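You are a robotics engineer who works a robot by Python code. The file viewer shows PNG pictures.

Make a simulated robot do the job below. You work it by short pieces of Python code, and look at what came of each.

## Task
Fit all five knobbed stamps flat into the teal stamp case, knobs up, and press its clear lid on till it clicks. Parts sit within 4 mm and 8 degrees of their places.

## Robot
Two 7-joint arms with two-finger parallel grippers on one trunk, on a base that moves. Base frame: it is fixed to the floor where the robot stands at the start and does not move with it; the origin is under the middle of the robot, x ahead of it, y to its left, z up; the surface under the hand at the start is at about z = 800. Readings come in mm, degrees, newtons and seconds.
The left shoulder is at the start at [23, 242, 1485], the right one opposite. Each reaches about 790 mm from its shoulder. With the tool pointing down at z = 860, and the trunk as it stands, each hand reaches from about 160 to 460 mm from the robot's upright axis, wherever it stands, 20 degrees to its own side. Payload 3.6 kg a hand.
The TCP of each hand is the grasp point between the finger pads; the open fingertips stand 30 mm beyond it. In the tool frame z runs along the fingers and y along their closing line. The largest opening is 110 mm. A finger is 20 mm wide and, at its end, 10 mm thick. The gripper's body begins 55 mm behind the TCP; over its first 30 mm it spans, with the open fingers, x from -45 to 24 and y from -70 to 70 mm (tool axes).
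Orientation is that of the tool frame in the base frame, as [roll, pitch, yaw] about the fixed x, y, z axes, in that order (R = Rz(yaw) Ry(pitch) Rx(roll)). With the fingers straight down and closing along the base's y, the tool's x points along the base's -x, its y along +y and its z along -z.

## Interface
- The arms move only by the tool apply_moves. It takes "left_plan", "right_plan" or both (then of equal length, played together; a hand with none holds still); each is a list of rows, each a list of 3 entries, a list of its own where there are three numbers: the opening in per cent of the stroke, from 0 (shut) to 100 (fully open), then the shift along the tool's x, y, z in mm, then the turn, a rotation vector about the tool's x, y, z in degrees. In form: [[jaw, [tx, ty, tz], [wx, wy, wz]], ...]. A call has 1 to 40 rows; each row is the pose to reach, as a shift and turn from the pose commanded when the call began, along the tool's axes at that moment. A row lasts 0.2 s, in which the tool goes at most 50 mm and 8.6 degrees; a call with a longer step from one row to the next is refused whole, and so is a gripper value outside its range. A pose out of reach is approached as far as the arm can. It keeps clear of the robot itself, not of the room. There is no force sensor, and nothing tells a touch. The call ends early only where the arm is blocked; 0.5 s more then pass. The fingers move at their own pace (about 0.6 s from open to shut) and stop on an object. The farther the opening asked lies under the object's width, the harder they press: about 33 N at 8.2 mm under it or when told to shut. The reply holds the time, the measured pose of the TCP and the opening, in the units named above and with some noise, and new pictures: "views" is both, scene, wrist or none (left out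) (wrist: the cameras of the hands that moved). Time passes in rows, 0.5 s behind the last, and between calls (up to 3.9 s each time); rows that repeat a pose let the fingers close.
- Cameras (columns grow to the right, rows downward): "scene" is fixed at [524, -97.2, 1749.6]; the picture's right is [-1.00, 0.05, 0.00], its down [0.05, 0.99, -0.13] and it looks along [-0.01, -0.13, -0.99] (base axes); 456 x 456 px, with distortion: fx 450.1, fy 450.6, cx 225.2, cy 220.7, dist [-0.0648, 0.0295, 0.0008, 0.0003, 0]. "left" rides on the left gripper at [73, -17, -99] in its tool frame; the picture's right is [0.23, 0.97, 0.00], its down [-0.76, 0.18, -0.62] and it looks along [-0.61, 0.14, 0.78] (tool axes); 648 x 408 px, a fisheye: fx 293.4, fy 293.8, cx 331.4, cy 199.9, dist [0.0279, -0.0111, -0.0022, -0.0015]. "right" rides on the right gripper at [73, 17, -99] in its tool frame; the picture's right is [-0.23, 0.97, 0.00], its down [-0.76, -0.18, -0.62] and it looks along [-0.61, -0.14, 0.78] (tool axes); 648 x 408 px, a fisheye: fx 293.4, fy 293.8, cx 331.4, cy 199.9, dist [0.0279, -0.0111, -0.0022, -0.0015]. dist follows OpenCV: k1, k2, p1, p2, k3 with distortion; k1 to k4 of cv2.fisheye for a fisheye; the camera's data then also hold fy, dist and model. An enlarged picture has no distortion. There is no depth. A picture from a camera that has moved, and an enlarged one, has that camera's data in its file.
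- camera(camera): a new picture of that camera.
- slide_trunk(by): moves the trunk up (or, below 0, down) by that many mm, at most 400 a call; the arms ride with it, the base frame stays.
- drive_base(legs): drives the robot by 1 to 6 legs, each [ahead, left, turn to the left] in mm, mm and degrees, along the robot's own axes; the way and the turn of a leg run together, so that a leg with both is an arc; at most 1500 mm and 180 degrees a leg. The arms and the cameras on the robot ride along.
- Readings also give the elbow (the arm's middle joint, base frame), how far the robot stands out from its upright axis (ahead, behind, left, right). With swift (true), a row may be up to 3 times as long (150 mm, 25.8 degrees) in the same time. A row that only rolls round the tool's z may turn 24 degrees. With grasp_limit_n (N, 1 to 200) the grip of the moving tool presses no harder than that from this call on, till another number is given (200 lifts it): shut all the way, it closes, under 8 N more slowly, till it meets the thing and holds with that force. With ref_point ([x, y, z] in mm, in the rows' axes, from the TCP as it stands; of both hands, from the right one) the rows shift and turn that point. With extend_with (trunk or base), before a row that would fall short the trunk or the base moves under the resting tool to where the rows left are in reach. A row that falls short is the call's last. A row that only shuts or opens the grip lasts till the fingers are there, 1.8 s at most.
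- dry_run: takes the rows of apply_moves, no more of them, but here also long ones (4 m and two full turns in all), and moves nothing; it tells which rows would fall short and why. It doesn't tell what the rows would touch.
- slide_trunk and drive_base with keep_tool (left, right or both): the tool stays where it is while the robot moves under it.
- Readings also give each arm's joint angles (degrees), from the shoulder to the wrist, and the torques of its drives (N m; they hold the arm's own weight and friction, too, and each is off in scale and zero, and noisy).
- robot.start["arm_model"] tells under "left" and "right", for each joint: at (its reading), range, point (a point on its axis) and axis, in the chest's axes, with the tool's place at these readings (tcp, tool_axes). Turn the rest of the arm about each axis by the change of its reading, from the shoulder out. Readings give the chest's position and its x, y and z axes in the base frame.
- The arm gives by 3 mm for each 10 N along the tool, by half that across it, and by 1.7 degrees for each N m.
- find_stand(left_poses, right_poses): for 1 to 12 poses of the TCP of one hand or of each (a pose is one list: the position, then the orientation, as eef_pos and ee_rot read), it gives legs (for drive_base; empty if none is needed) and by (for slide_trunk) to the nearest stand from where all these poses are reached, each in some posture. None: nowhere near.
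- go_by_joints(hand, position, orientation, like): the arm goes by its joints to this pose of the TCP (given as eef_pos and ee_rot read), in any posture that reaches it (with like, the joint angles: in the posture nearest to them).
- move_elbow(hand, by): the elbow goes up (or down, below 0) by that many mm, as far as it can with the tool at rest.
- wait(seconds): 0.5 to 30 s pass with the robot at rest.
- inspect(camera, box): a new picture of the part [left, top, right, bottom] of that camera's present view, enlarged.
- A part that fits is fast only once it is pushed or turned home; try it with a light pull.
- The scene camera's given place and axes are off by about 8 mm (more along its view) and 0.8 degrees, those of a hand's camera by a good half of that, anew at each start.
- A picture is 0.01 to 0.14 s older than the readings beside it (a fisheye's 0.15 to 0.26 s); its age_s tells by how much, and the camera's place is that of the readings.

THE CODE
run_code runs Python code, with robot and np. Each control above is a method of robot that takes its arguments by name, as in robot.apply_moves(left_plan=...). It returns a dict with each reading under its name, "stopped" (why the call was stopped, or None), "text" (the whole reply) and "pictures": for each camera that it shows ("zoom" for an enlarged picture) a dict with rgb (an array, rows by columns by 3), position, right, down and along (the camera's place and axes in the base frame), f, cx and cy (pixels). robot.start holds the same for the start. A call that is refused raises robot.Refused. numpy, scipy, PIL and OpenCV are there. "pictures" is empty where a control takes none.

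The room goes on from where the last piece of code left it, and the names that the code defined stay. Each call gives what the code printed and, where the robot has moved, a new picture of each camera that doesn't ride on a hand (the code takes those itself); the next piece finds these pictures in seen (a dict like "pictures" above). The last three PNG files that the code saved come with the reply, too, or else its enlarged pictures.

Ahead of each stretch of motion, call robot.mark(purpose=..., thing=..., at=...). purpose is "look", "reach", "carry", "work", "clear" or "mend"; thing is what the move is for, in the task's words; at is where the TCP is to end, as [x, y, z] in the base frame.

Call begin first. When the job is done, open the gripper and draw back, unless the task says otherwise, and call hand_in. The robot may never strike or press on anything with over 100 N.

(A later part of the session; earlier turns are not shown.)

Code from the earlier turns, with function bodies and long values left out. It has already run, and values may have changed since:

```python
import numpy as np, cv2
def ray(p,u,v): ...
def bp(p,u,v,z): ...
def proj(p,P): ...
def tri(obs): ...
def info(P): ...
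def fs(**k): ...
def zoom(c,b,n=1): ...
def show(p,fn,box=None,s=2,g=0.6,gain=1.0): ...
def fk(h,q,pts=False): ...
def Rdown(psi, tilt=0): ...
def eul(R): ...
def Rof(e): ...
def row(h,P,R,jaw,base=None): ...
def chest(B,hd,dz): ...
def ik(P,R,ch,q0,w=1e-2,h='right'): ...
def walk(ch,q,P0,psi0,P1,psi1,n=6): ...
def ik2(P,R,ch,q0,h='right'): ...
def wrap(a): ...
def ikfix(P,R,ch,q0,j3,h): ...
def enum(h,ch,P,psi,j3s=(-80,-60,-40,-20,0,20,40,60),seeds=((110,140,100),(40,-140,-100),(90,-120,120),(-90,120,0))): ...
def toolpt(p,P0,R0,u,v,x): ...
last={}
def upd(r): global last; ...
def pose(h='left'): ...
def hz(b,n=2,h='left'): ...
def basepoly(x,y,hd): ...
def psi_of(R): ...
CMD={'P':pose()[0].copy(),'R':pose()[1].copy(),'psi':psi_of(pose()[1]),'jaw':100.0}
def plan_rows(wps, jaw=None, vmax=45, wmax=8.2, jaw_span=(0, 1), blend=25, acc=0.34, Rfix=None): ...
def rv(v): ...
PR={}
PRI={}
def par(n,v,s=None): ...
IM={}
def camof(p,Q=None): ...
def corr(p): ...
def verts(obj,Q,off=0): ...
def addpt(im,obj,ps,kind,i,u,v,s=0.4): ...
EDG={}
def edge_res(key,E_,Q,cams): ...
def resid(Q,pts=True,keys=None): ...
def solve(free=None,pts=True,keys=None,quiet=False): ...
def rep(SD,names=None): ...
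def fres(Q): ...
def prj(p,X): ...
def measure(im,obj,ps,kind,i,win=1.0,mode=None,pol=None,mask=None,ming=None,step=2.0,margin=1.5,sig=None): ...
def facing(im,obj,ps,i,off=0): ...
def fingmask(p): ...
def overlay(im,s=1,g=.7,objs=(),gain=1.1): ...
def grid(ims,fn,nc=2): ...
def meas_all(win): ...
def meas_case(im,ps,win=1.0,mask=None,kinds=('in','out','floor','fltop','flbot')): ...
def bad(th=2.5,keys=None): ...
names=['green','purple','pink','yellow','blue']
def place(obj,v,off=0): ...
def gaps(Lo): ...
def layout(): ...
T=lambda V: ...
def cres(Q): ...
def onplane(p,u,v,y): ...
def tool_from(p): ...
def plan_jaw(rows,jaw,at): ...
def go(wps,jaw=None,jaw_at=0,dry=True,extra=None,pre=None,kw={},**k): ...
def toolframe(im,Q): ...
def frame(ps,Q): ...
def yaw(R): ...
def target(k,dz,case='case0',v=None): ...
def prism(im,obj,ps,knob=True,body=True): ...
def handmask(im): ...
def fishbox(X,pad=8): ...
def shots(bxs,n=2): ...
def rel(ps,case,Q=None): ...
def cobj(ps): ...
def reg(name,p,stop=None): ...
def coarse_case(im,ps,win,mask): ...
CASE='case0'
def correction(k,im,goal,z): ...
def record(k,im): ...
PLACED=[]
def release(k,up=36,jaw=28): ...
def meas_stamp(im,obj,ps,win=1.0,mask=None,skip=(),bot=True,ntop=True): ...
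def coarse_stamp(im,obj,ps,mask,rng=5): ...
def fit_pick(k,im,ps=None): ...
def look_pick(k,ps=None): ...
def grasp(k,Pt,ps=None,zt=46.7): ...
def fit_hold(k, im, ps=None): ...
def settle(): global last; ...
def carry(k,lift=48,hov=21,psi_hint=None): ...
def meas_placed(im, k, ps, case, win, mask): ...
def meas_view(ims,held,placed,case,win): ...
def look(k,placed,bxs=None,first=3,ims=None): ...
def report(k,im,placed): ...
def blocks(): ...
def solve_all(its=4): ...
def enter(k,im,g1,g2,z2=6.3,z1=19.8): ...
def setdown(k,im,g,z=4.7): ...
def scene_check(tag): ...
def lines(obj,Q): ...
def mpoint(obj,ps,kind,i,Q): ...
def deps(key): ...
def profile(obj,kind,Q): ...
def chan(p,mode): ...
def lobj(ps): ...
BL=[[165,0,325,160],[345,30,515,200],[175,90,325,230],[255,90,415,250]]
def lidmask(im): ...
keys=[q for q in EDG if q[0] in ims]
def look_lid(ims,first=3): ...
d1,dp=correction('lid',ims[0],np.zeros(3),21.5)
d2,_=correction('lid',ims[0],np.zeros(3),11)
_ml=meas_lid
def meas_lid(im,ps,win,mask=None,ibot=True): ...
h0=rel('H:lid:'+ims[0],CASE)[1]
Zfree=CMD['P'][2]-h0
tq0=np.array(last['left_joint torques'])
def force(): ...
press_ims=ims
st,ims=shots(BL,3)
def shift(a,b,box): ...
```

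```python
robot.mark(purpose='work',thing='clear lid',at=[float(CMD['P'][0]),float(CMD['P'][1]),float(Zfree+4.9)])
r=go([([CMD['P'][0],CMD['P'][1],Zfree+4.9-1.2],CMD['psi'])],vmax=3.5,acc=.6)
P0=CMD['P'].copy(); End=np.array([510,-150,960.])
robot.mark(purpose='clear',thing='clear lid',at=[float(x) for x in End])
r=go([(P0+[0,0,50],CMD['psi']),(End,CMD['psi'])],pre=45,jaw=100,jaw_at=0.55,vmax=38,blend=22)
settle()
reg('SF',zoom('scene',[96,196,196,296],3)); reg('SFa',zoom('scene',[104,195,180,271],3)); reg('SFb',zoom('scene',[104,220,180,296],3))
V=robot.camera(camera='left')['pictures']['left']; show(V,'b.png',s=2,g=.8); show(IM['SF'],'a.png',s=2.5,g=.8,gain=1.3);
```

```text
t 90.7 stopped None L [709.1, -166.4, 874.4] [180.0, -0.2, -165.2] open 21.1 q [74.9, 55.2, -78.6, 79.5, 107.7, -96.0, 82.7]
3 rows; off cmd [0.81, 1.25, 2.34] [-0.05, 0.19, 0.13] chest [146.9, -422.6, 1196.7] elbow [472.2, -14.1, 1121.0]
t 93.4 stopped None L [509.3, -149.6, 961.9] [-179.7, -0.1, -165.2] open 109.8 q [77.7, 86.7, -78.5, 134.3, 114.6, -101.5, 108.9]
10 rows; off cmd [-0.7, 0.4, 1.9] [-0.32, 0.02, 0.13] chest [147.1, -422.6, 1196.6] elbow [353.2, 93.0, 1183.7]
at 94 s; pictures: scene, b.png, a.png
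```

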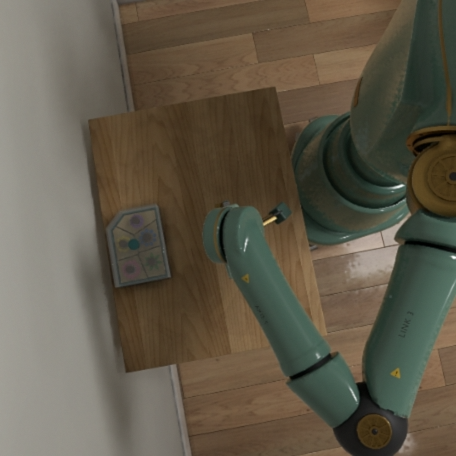

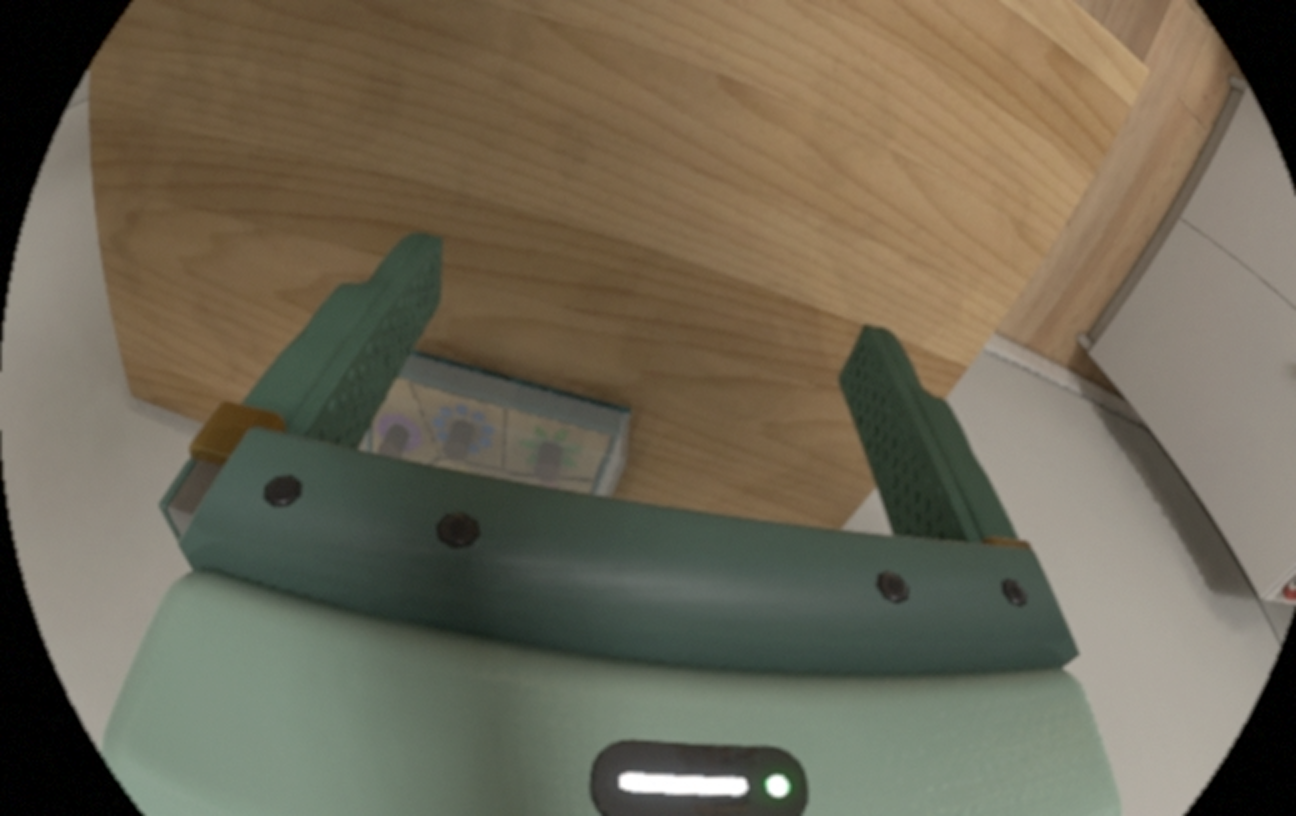

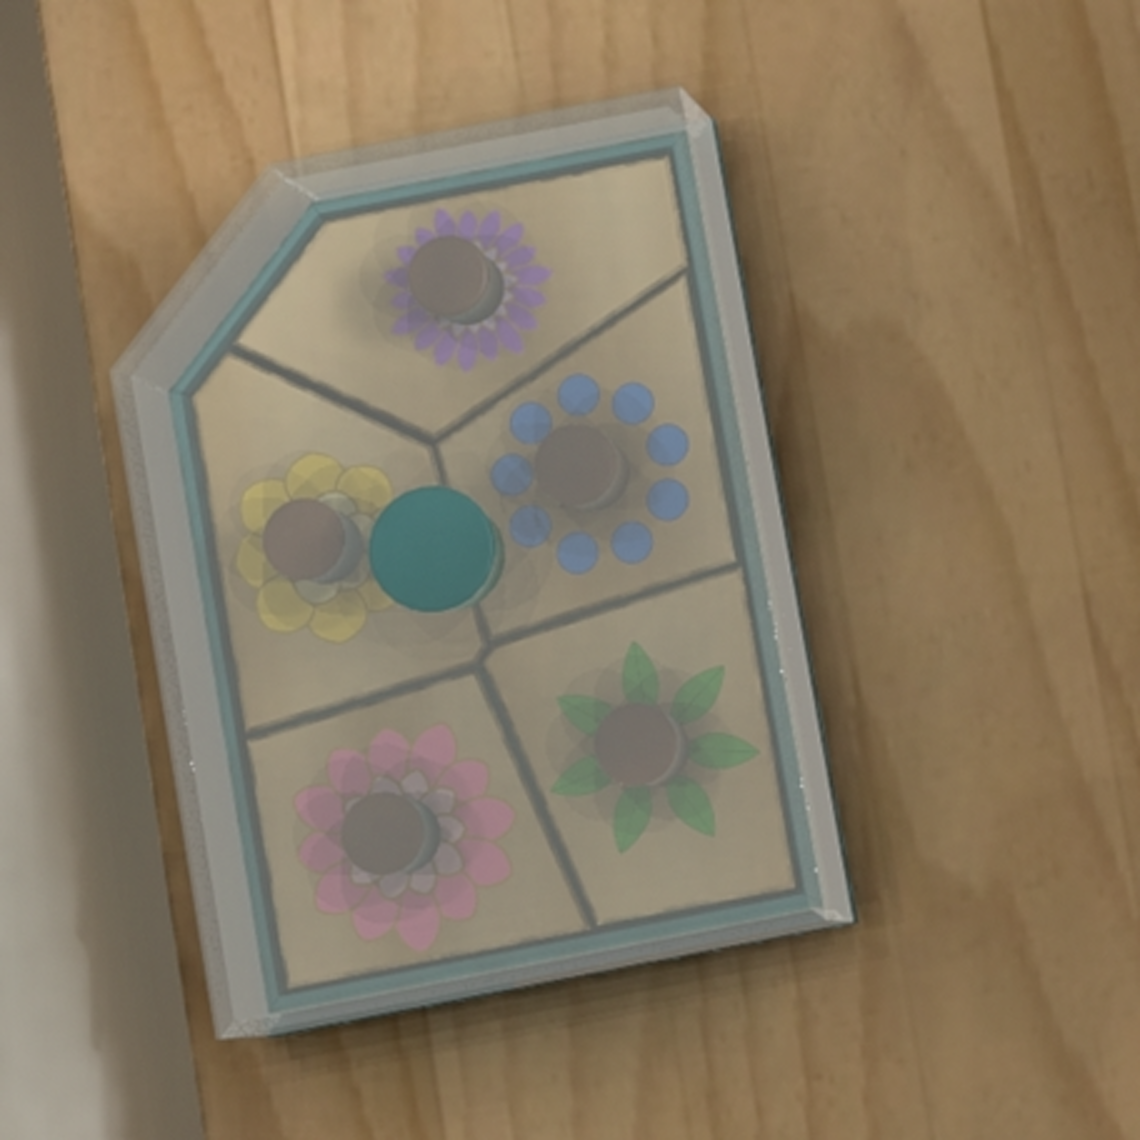

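```python
reg('LF',hz([200,160,330,255],3),'LF')
lo,li,lh=PR['lidp'][:3]
grid([show(IM['LF'],None,(0,100,648,560),2,g=.8,gain=1.4)],'a.png',1)
grid([overlay('SF',2,g=.8,gain=1.3,objs=[('lid',CASE,lo,4.9+lh,(255,255,0)),('case',CASE,7.75,0,(255,0,0))])],'b.png',1)
```

```text
at 94 s; pictures: a.png, b.png
```

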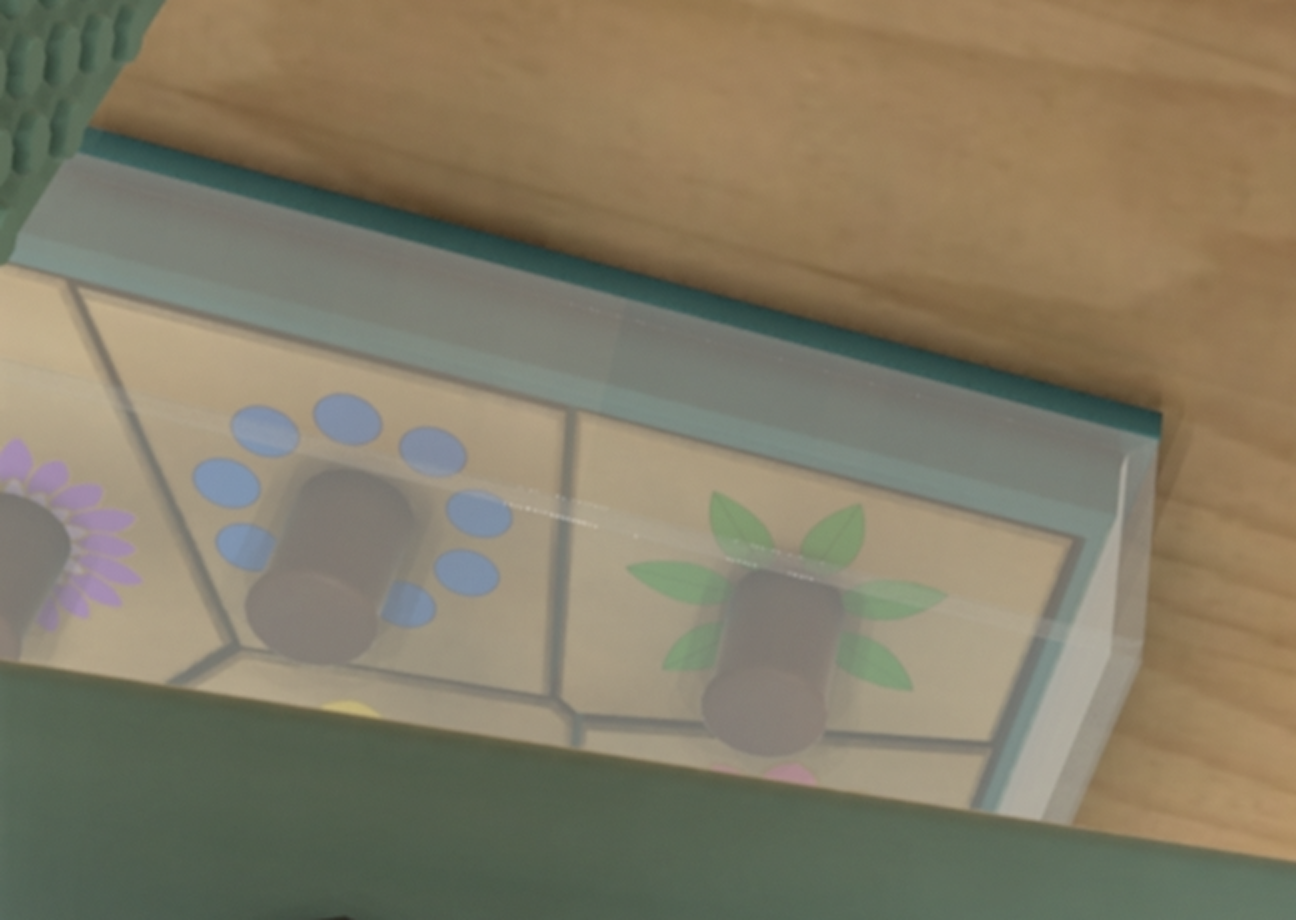

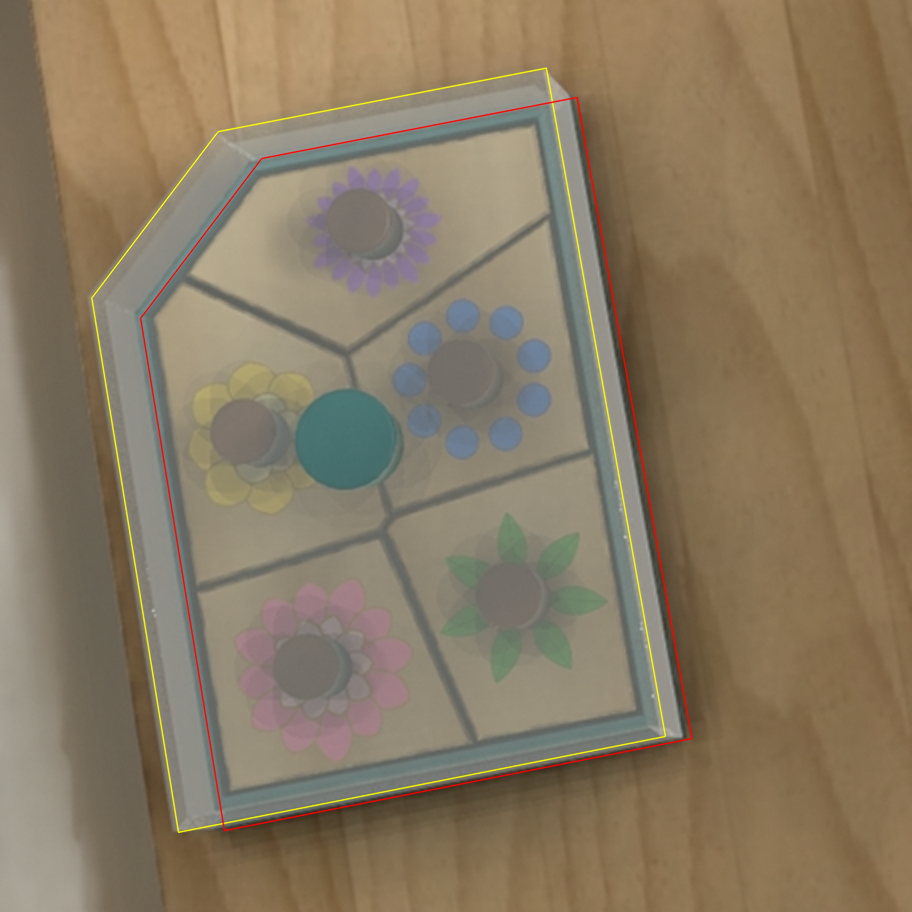

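Request:
hand_in()

```text
Handed in.
```

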